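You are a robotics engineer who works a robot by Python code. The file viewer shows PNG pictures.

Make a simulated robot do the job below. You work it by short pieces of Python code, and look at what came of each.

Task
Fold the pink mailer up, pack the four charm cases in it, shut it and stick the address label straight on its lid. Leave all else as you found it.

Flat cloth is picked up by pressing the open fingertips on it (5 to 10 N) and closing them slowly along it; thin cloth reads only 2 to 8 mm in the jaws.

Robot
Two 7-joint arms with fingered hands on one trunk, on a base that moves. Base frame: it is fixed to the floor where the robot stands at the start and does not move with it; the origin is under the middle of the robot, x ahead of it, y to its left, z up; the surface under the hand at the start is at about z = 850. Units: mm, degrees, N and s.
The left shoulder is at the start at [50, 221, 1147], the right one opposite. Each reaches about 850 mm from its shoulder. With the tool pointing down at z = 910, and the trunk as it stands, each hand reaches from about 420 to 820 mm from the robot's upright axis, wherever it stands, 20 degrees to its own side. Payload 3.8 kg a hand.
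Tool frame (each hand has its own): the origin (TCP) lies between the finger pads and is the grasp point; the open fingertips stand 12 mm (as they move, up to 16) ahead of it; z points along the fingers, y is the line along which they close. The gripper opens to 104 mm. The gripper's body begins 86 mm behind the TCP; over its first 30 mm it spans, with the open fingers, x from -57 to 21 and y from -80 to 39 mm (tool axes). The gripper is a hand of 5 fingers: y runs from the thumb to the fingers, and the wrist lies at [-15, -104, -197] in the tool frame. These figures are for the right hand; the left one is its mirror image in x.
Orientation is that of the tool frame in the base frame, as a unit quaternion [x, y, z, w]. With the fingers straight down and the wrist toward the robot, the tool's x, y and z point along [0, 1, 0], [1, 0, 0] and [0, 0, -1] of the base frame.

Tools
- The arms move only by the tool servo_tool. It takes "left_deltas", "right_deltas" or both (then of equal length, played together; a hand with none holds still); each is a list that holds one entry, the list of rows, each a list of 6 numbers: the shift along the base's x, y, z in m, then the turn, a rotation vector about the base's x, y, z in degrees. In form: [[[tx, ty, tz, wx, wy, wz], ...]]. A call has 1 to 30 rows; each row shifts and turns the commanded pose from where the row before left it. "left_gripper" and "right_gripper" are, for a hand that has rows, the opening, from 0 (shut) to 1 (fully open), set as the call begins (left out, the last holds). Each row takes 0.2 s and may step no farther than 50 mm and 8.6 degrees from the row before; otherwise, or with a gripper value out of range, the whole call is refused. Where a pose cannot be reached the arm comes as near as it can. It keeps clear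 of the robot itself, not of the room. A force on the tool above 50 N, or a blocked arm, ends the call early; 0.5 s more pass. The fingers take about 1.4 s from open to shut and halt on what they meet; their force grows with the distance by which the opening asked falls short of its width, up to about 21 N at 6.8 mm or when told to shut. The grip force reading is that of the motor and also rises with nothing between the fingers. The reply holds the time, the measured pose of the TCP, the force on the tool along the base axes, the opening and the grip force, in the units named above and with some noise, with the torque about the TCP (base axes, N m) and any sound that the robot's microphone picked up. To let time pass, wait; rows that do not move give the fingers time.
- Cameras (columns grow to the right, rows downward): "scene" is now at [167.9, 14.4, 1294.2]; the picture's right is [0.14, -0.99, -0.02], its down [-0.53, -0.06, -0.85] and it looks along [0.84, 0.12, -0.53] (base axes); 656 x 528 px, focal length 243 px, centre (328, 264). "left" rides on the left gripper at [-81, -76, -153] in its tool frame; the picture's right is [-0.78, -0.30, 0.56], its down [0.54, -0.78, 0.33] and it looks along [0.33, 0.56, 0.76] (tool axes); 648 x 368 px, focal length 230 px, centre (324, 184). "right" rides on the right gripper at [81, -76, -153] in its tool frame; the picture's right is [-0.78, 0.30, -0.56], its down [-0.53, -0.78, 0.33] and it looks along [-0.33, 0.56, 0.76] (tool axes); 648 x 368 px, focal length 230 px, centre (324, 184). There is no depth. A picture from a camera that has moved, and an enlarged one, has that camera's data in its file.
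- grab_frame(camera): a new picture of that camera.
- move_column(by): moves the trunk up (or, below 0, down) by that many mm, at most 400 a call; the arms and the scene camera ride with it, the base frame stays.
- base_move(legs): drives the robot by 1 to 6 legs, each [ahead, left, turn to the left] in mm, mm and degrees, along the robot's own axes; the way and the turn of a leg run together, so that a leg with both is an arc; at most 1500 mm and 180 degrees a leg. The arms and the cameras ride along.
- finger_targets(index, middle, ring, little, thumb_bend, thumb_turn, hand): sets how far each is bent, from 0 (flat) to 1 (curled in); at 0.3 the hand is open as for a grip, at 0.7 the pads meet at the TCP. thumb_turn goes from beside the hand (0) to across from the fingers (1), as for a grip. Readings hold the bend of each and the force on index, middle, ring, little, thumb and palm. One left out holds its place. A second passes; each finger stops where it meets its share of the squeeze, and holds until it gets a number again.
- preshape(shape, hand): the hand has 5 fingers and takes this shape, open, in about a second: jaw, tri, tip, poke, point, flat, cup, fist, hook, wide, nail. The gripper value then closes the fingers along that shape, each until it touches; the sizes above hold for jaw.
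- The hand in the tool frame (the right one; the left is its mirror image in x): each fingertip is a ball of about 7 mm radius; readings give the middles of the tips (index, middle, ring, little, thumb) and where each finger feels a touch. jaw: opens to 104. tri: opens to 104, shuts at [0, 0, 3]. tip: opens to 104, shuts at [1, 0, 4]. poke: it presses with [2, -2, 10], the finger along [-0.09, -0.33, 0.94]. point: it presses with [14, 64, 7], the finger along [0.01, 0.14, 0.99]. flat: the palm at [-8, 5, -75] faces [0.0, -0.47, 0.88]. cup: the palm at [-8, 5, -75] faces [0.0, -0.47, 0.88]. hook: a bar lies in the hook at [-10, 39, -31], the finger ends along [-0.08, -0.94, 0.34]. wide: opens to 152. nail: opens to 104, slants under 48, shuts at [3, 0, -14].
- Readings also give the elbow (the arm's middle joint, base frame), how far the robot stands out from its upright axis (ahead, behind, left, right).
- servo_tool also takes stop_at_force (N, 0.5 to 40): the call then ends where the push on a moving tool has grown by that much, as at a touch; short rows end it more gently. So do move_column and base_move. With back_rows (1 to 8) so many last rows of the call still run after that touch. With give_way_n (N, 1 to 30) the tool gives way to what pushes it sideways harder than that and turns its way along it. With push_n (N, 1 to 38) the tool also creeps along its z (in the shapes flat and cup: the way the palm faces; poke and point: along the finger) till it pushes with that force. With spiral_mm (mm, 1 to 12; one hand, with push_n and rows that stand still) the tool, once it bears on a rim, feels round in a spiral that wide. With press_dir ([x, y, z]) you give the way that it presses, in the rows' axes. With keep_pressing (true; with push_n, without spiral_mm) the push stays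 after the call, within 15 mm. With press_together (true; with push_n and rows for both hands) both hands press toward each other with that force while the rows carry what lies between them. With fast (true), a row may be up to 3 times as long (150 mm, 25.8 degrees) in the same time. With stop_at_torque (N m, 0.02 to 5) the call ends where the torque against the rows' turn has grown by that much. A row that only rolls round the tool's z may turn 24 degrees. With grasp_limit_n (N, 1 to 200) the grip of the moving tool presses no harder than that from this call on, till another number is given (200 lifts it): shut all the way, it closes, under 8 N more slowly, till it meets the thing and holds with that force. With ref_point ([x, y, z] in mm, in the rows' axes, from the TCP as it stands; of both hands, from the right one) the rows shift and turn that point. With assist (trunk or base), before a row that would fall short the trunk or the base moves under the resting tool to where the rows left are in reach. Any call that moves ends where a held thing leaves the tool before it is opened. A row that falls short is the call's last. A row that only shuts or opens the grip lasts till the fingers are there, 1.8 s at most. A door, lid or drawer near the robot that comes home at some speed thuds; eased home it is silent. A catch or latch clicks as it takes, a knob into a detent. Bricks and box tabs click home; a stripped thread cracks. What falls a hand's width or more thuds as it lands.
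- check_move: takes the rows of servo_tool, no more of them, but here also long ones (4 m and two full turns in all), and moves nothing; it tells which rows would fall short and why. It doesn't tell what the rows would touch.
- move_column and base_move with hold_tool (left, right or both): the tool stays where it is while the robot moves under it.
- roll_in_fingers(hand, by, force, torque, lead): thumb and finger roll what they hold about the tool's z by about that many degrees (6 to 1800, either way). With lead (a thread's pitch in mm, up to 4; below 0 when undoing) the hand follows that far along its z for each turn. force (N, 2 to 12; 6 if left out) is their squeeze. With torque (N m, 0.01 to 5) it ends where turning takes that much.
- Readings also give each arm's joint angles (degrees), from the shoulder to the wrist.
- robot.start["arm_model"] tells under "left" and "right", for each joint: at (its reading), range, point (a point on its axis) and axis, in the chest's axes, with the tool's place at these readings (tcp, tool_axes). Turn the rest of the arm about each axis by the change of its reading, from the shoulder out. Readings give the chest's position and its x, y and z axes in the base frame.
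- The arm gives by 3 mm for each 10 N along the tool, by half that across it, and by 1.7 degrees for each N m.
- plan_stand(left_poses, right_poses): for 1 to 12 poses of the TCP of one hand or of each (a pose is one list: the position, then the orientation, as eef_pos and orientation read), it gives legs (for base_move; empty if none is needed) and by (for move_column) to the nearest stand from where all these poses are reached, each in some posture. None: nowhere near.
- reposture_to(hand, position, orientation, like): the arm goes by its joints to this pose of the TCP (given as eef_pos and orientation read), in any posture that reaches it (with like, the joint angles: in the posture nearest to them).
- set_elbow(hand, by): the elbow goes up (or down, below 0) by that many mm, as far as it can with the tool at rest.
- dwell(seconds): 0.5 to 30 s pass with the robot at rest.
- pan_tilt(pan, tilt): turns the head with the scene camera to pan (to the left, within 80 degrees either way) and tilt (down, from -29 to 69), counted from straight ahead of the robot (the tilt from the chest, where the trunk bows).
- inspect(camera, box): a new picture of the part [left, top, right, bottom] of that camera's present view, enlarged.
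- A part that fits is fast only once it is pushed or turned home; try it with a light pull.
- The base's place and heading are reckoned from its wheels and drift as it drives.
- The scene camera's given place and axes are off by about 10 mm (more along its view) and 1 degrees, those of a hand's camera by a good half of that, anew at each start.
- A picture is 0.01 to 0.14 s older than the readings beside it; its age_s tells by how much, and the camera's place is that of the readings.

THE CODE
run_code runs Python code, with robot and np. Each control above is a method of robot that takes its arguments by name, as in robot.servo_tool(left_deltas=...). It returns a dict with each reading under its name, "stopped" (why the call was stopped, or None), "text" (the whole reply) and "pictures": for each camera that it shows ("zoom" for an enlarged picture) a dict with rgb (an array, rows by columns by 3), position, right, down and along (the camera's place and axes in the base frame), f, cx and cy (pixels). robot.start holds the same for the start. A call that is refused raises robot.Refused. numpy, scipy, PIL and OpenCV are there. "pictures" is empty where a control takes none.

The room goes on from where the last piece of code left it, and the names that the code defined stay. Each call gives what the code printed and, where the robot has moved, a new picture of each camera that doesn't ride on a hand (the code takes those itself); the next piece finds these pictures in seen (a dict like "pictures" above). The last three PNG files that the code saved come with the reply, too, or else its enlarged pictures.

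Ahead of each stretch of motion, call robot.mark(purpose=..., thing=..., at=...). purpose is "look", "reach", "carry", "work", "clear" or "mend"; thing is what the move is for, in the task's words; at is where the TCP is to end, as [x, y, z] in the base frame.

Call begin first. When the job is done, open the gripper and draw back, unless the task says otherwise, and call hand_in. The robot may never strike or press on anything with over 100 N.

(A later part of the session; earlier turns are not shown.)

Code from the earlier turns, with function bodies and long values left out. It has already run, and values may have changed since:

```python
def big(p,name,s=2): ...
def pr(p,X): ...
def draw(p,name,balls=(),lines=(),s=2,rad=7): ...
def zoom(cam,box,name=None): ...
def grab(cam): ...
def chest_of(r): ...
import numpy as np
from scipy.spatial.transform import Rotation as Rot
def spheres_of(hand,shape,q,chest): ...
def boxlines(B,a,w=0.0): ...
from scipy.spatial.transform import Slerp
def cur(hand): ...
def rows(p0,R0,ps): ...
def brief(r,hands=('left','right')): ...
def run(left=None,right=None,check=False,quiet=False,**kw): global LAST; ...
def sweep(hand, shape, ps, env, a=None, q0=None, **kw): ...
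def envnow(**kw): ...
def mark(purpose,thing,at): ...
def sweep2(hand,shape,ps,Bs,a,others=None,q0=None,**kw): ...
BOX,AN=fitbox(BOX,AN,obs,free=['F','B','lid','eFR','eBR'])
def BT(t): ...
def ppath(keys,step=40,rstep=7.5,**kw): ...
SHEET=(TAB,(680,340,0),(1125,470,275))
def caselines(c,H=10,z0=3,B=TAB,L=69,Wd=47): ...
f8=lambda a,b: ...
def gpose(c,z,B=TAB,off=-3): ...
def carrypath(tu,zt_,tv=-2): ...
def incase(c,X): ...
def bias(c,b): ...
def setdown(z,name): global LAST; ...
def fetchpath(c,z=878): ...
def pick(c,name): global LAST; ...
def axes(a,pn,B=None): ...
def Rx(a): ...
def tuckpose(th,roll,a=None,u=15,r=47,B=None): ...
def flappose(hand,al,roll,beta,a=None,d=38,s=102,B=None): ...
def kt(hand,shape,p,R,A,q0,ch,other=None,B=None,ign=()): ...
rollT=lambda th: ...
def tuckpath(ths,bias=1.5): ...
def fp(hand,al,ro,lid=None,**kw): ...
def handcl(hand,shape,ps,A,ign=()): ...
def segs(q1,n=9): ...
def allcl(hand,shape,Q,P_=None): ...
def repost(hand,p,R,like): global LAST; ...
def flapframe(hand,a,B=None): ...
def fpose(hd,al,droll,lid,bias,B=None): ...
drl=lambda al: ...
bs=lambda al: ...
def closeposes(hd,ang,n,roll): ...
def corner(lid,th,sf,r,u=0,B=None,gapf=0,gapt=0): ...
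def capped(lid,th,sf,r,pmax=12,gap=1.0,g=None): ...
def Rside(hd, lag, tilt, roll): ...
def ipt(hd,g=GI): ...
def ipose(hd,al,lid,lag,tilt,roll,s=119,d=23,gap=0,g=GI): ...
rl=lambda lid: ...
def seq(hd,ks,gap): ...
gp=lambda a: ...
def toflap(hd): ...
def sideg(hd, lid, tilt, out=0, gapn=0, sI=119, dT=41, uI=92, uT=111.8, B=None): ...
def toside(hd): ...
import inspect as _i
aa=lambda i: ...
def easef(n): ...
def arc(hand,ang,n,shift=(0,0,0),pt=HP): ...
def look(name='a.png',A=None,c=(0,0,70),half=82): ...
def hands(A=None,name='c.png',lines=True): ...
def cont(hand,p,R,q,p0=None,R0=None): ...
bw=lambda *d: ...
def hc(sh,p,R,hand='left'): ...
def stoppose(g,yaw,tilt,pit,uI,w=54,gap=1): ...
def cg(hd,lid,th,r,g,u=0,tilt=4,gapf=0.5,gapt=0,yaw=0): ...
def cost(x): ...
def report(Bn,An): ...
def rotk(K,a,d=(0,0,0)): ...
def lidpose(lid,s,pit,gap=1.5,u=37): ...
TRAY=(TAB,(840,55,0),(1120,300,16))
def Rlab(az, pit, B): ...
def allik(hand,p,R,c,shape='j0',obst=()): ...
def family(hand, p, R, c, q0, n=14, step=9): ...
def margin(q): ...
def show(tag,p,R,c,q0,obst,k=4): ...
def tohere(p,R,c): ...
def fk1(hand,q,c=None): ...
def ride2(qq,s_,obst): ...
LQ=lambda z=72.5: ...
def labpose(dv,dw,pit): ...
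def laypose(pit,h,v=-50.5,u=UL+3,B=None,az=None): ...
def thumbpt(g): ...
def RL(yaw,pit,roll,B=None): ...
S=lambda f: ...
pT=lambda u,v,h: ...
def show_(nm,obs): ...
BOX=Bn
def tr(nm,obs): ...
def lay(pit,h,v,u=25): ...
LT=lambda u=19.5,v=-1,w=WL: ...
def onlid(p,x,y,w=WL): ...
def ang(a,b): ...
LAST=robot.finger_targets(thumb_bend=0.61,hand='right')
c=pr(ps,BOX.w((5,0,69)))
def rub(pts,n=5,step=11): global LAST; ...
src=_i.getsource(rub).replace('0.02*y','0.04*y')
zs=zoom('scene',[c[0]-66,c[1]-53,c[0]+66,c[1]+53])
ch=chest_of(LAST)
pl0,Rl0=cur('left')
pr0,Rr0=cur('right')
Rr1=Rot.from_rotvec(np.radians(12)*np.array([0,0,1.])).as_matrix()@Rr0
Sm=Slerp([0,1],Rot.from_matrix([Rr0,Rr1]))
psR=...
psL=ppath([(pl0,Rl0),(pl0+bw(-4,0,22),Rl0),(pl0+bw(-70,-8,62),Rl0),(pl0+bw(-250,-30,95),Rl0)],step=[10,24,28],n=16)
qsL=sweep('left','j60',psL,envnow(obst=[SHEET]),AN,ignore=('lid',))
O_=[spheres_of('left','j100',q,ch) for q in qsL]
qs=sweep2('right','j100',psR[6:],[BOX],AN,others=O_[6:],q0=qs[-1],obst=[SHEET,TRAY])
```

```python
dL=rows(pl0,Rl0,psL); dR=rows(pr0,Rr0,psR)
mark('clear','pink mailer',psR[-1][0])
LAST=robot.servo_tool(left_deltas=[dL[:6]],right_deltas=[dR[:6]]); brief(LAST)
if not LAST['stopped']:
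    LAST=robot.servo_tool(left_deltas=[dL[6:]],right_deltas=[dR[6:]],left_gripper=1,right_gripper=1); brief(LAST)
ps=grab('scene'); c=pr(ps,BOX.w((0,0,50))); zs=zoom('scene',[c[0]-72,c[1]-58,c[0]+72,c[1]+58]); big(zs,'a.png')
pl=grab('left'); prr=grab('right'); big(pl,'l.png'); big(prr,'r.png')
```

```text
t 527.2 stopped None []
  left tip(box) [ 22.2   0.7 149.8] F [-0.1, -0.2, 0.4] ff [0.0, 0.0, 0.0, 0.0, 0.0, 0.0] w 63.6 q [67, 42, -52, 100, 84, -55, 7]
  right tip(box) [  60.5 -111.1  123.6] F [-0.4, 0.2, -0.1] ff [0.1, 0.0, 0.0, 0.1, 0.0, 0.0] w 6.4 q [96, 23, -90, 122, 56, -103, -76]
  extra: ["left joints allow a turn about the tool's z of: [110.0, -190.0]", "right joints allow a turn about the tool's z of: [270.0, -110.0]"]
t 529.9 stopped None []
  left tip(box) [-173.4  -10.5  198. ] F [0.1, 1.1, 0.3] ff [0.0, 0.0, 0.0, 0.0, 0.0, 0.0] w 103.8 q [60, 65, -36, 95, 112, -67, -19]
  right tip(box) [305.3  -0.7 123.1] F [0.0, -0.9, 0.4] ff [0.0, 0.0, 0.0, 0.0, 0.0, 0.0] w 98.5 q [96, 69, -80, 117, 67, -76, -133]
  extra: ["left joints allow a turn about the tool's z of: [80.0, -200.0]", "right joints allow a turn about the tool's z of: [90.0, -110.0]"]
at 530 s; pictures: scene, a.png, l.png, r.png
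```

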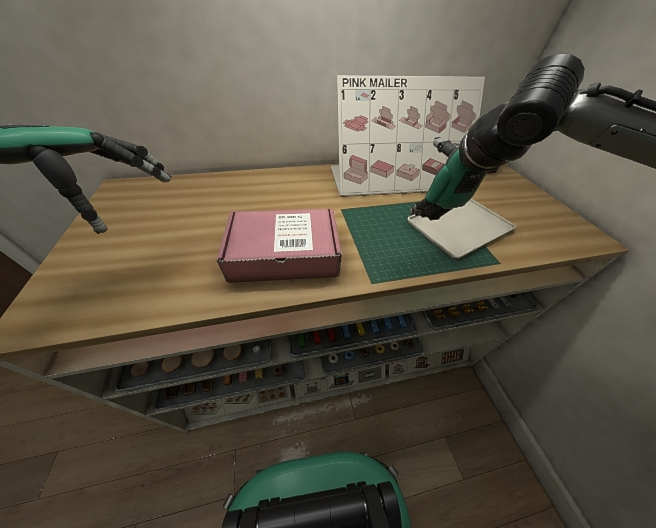

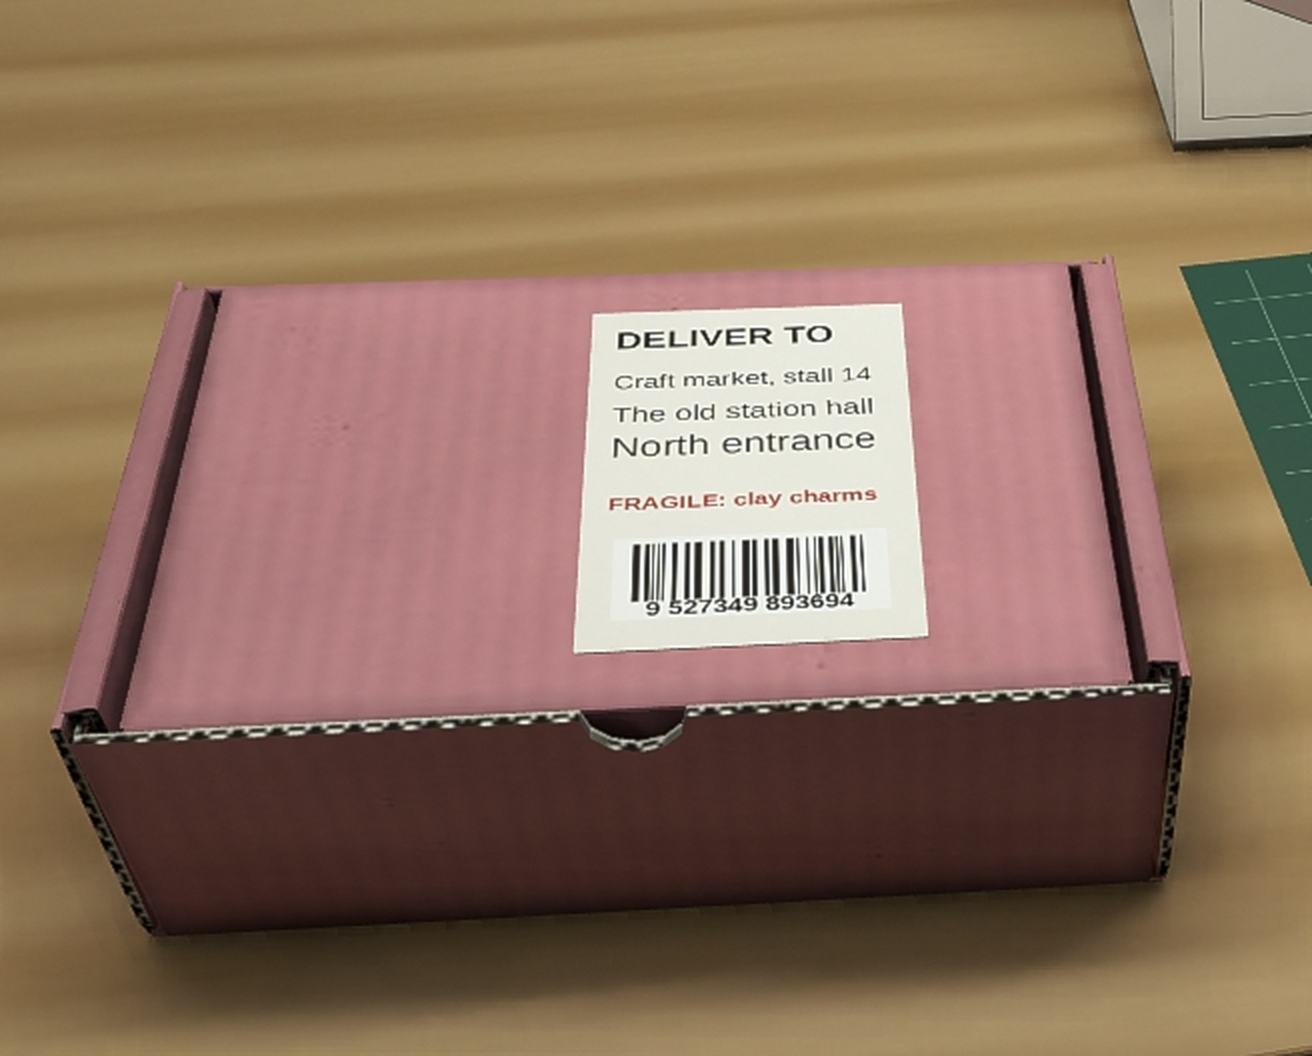

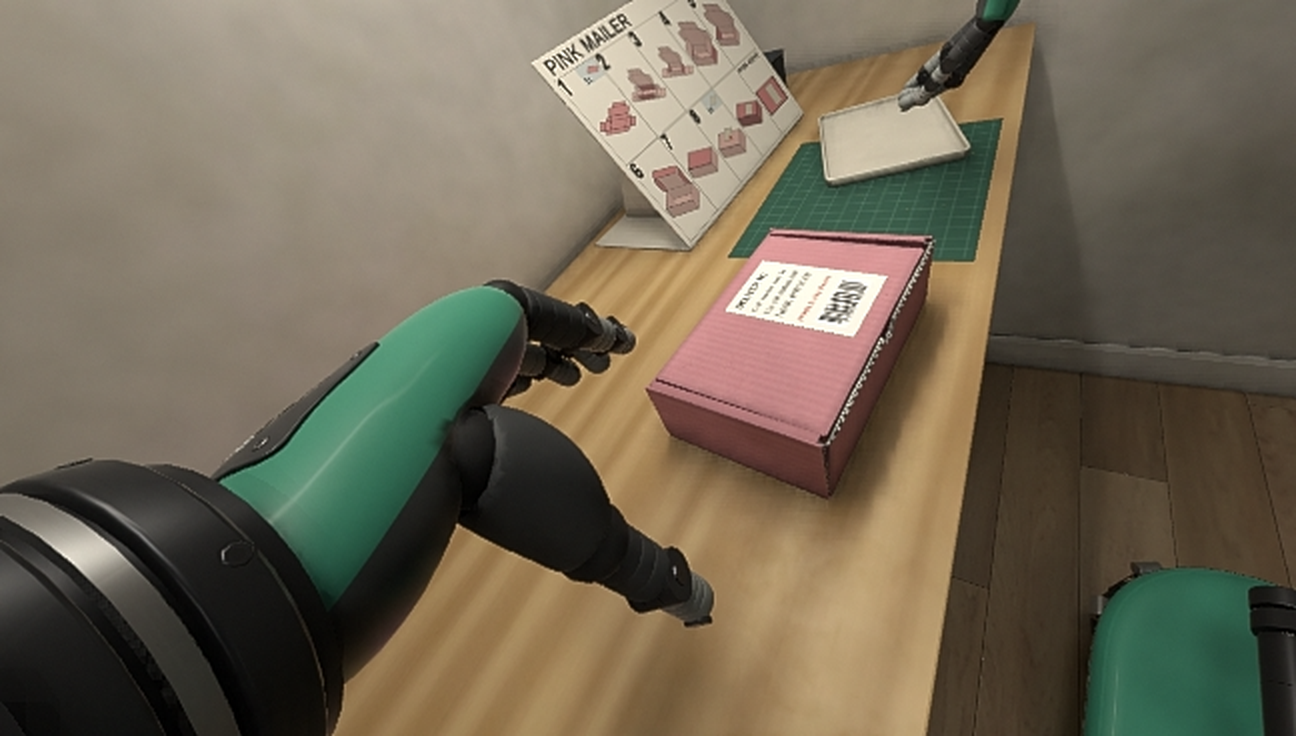

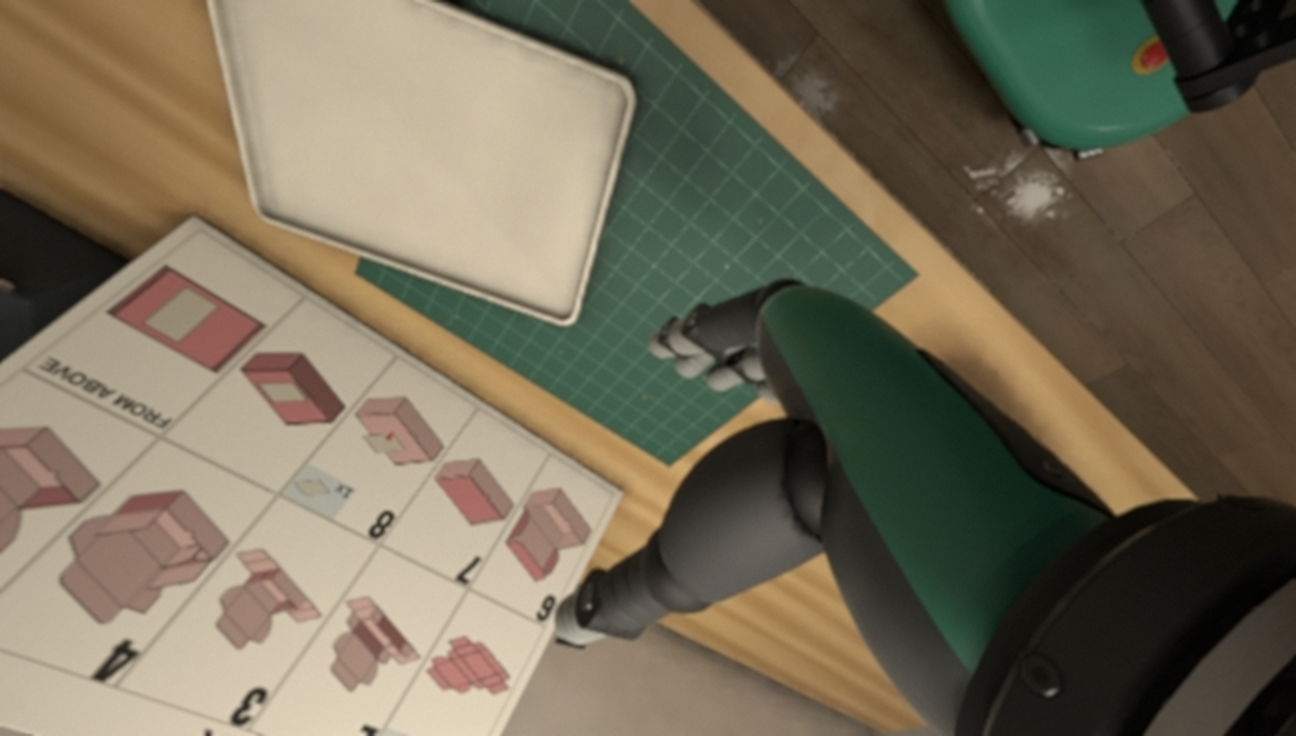

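```python
Q={k:onlid(zs,*v,w=w_) for k,v,w_ in (('FL',(593,314),69),('FR',(901,303),69),('NR',(928,635),66),('NL',(574,653),66),('bL',(222,291),68.8),('bR',(1068,265),68.8),('fR',(1132,682),65),('fL',(121,727),65))}
print({k:np.round(v[:2],1).tolist() for k,v in Q.items()})
print('far',ang(Q['FL'],Q['FR']),'near',ang(Q['NL'],Q['NR']),'left',ang(Q['NL'],Q['FL'])-90,'right',ang(Q['NR'],Q['FR'])-90,'| lid back',ang(Q['bL'],Q['bR']),'right',ang(Q['fR'],Q['bR'])-90,'left',ang(Q['fL'],Q['bL'])-90)
LAST=robot.dwell(seconds=3); print(LAST['left_width'],LAST['right_width'],LAST.get('heard'))
z2=zoom('scene',[c[0]-72,c[1]-58,c[0]+72,c[1]+58]); big(z2,'a.png')
big(robot.start['pictures']['scene'],'s0.png'); big(grab('scene'),'s1.png')
```

```text
{'FL': [-15.8, 57.5], 'FR': [60.4, 58.3], 'NR': [60.9, -56.7], 'NL': [-15.0, -57.6], 'bL': [-107.3, 71.5], 'bR': [103.9, 72.6], 'fR': [103.8, -72.6], 'fL': [-106.5, -72.5]}
far 0.64 near 0.68 left 0.4099999999999966 right 0.25 | lid back 0.3 right -0.01999999999999602 left 0.29999999999999716
103.8 98.5 None
at 533 s; pictures: scene, a.png, s0.png, s1.png
```

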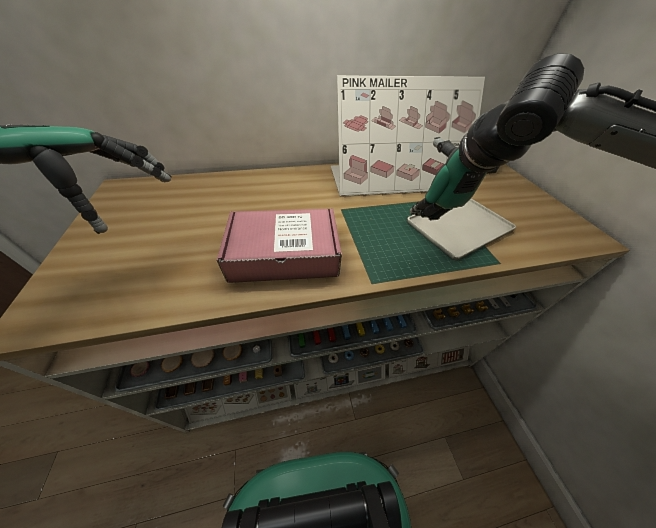

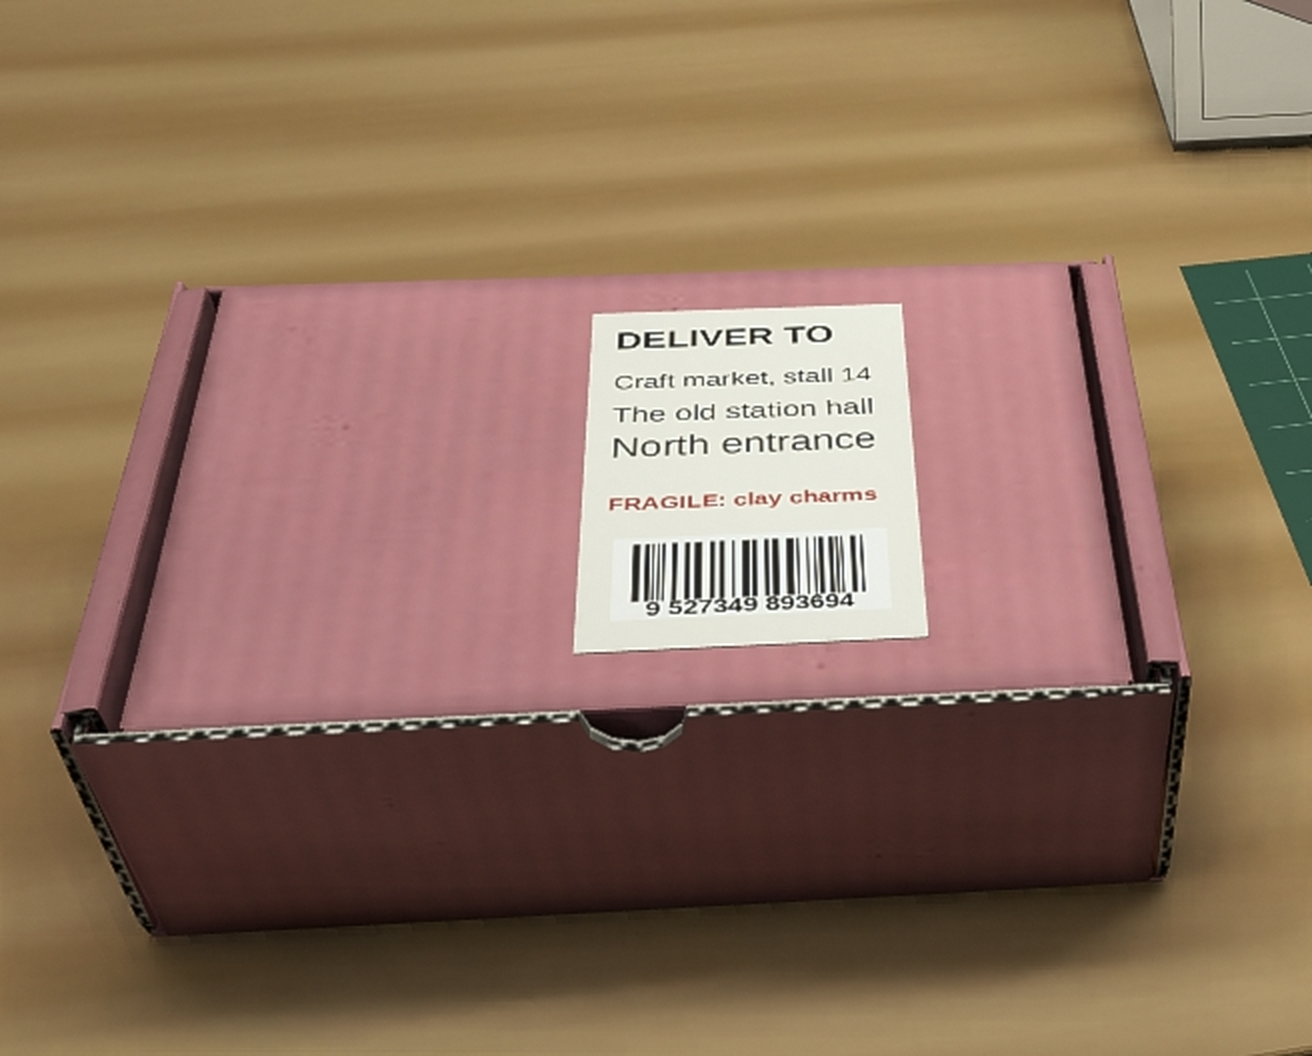

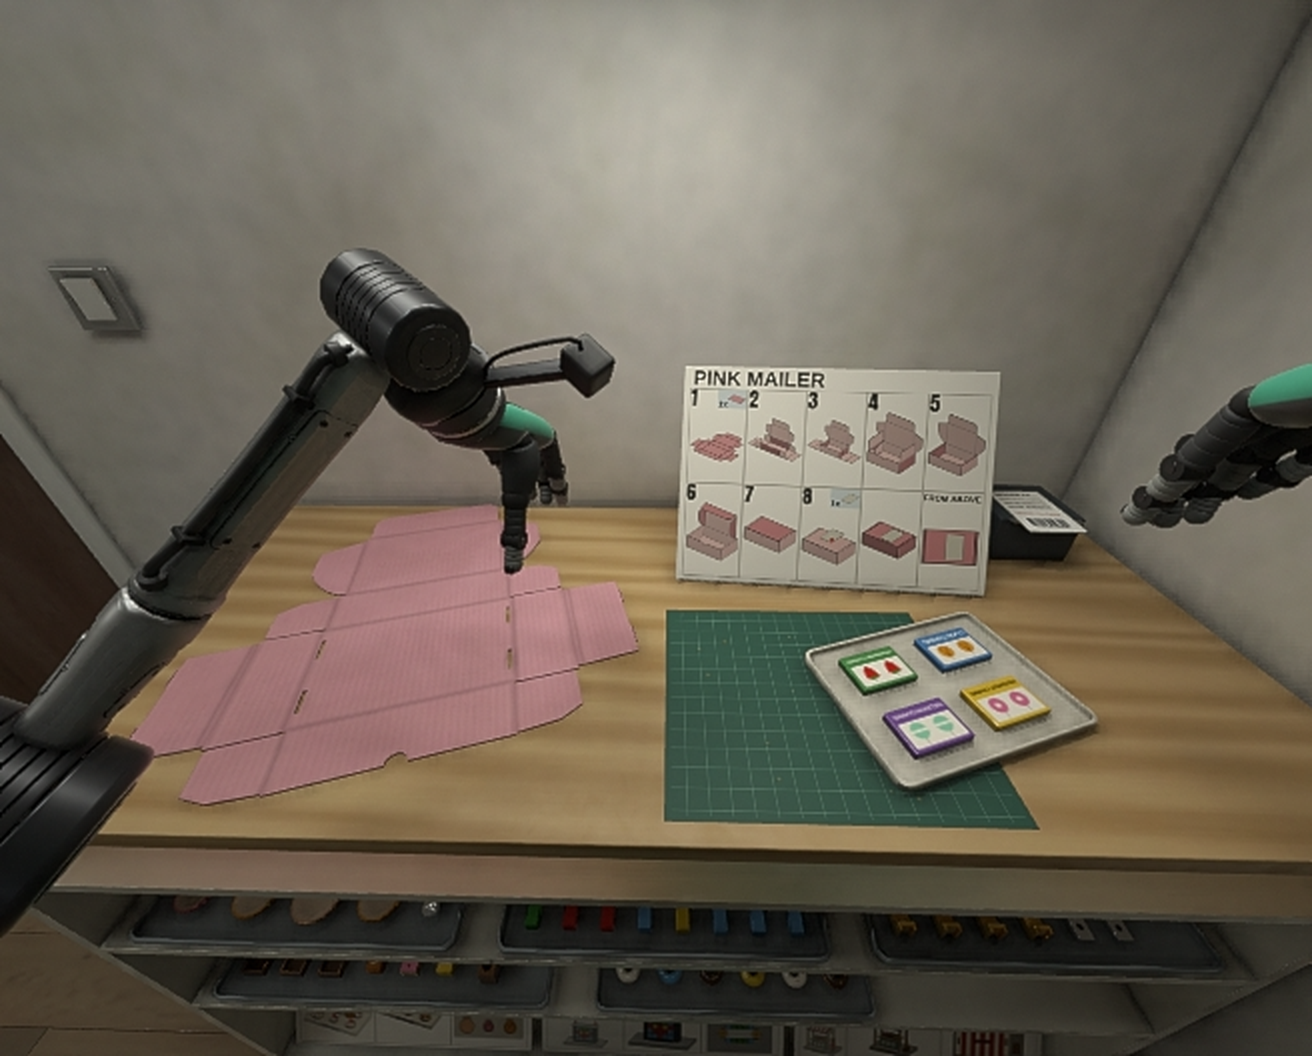

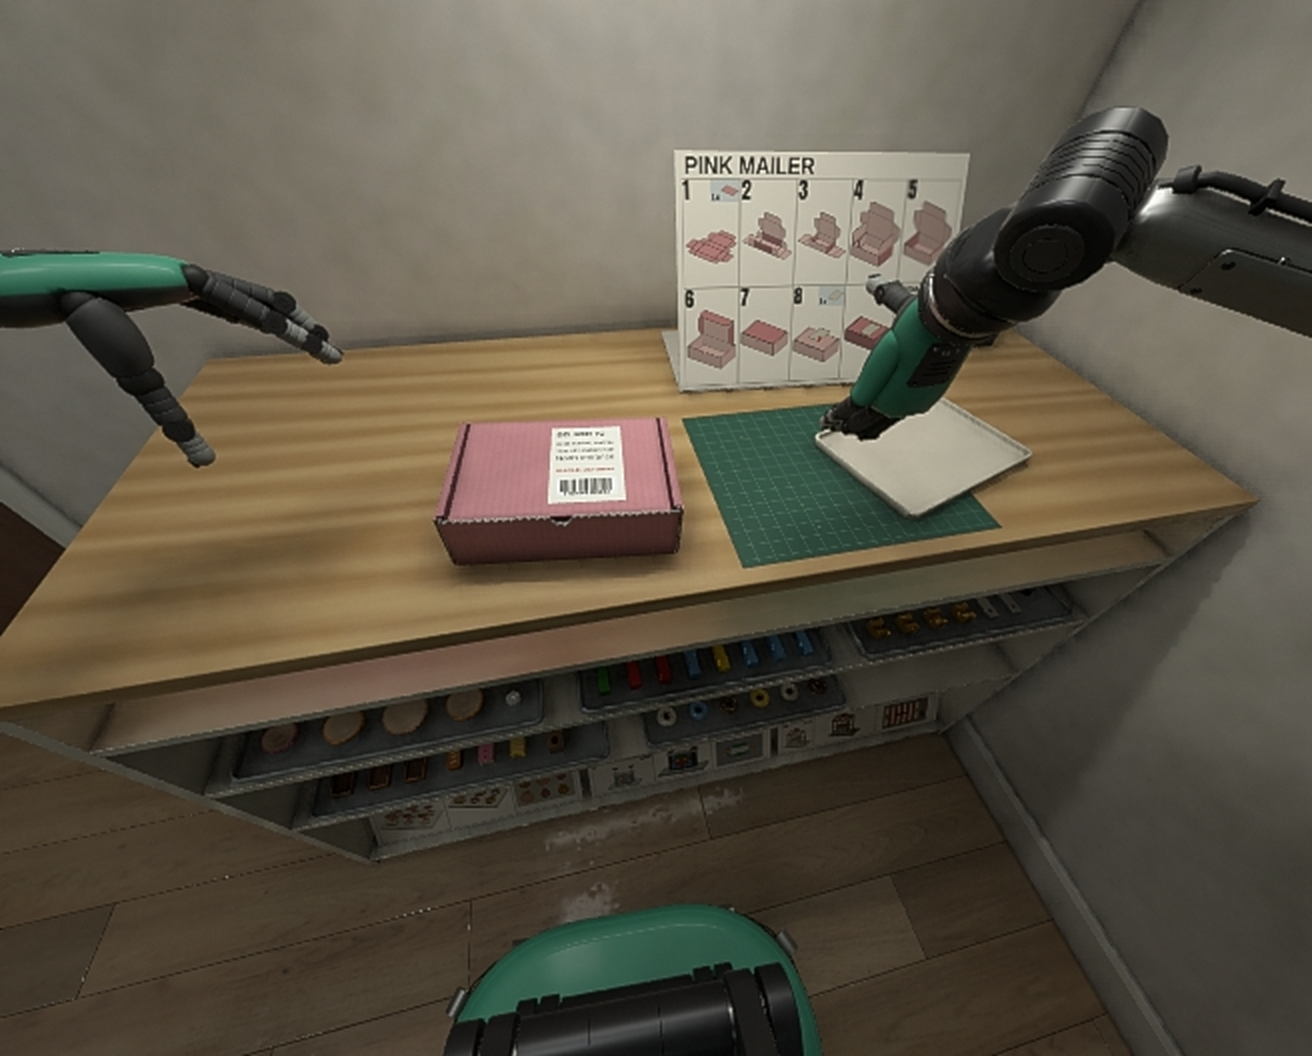

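Request:
hand_in()

```text
Handed in.
```

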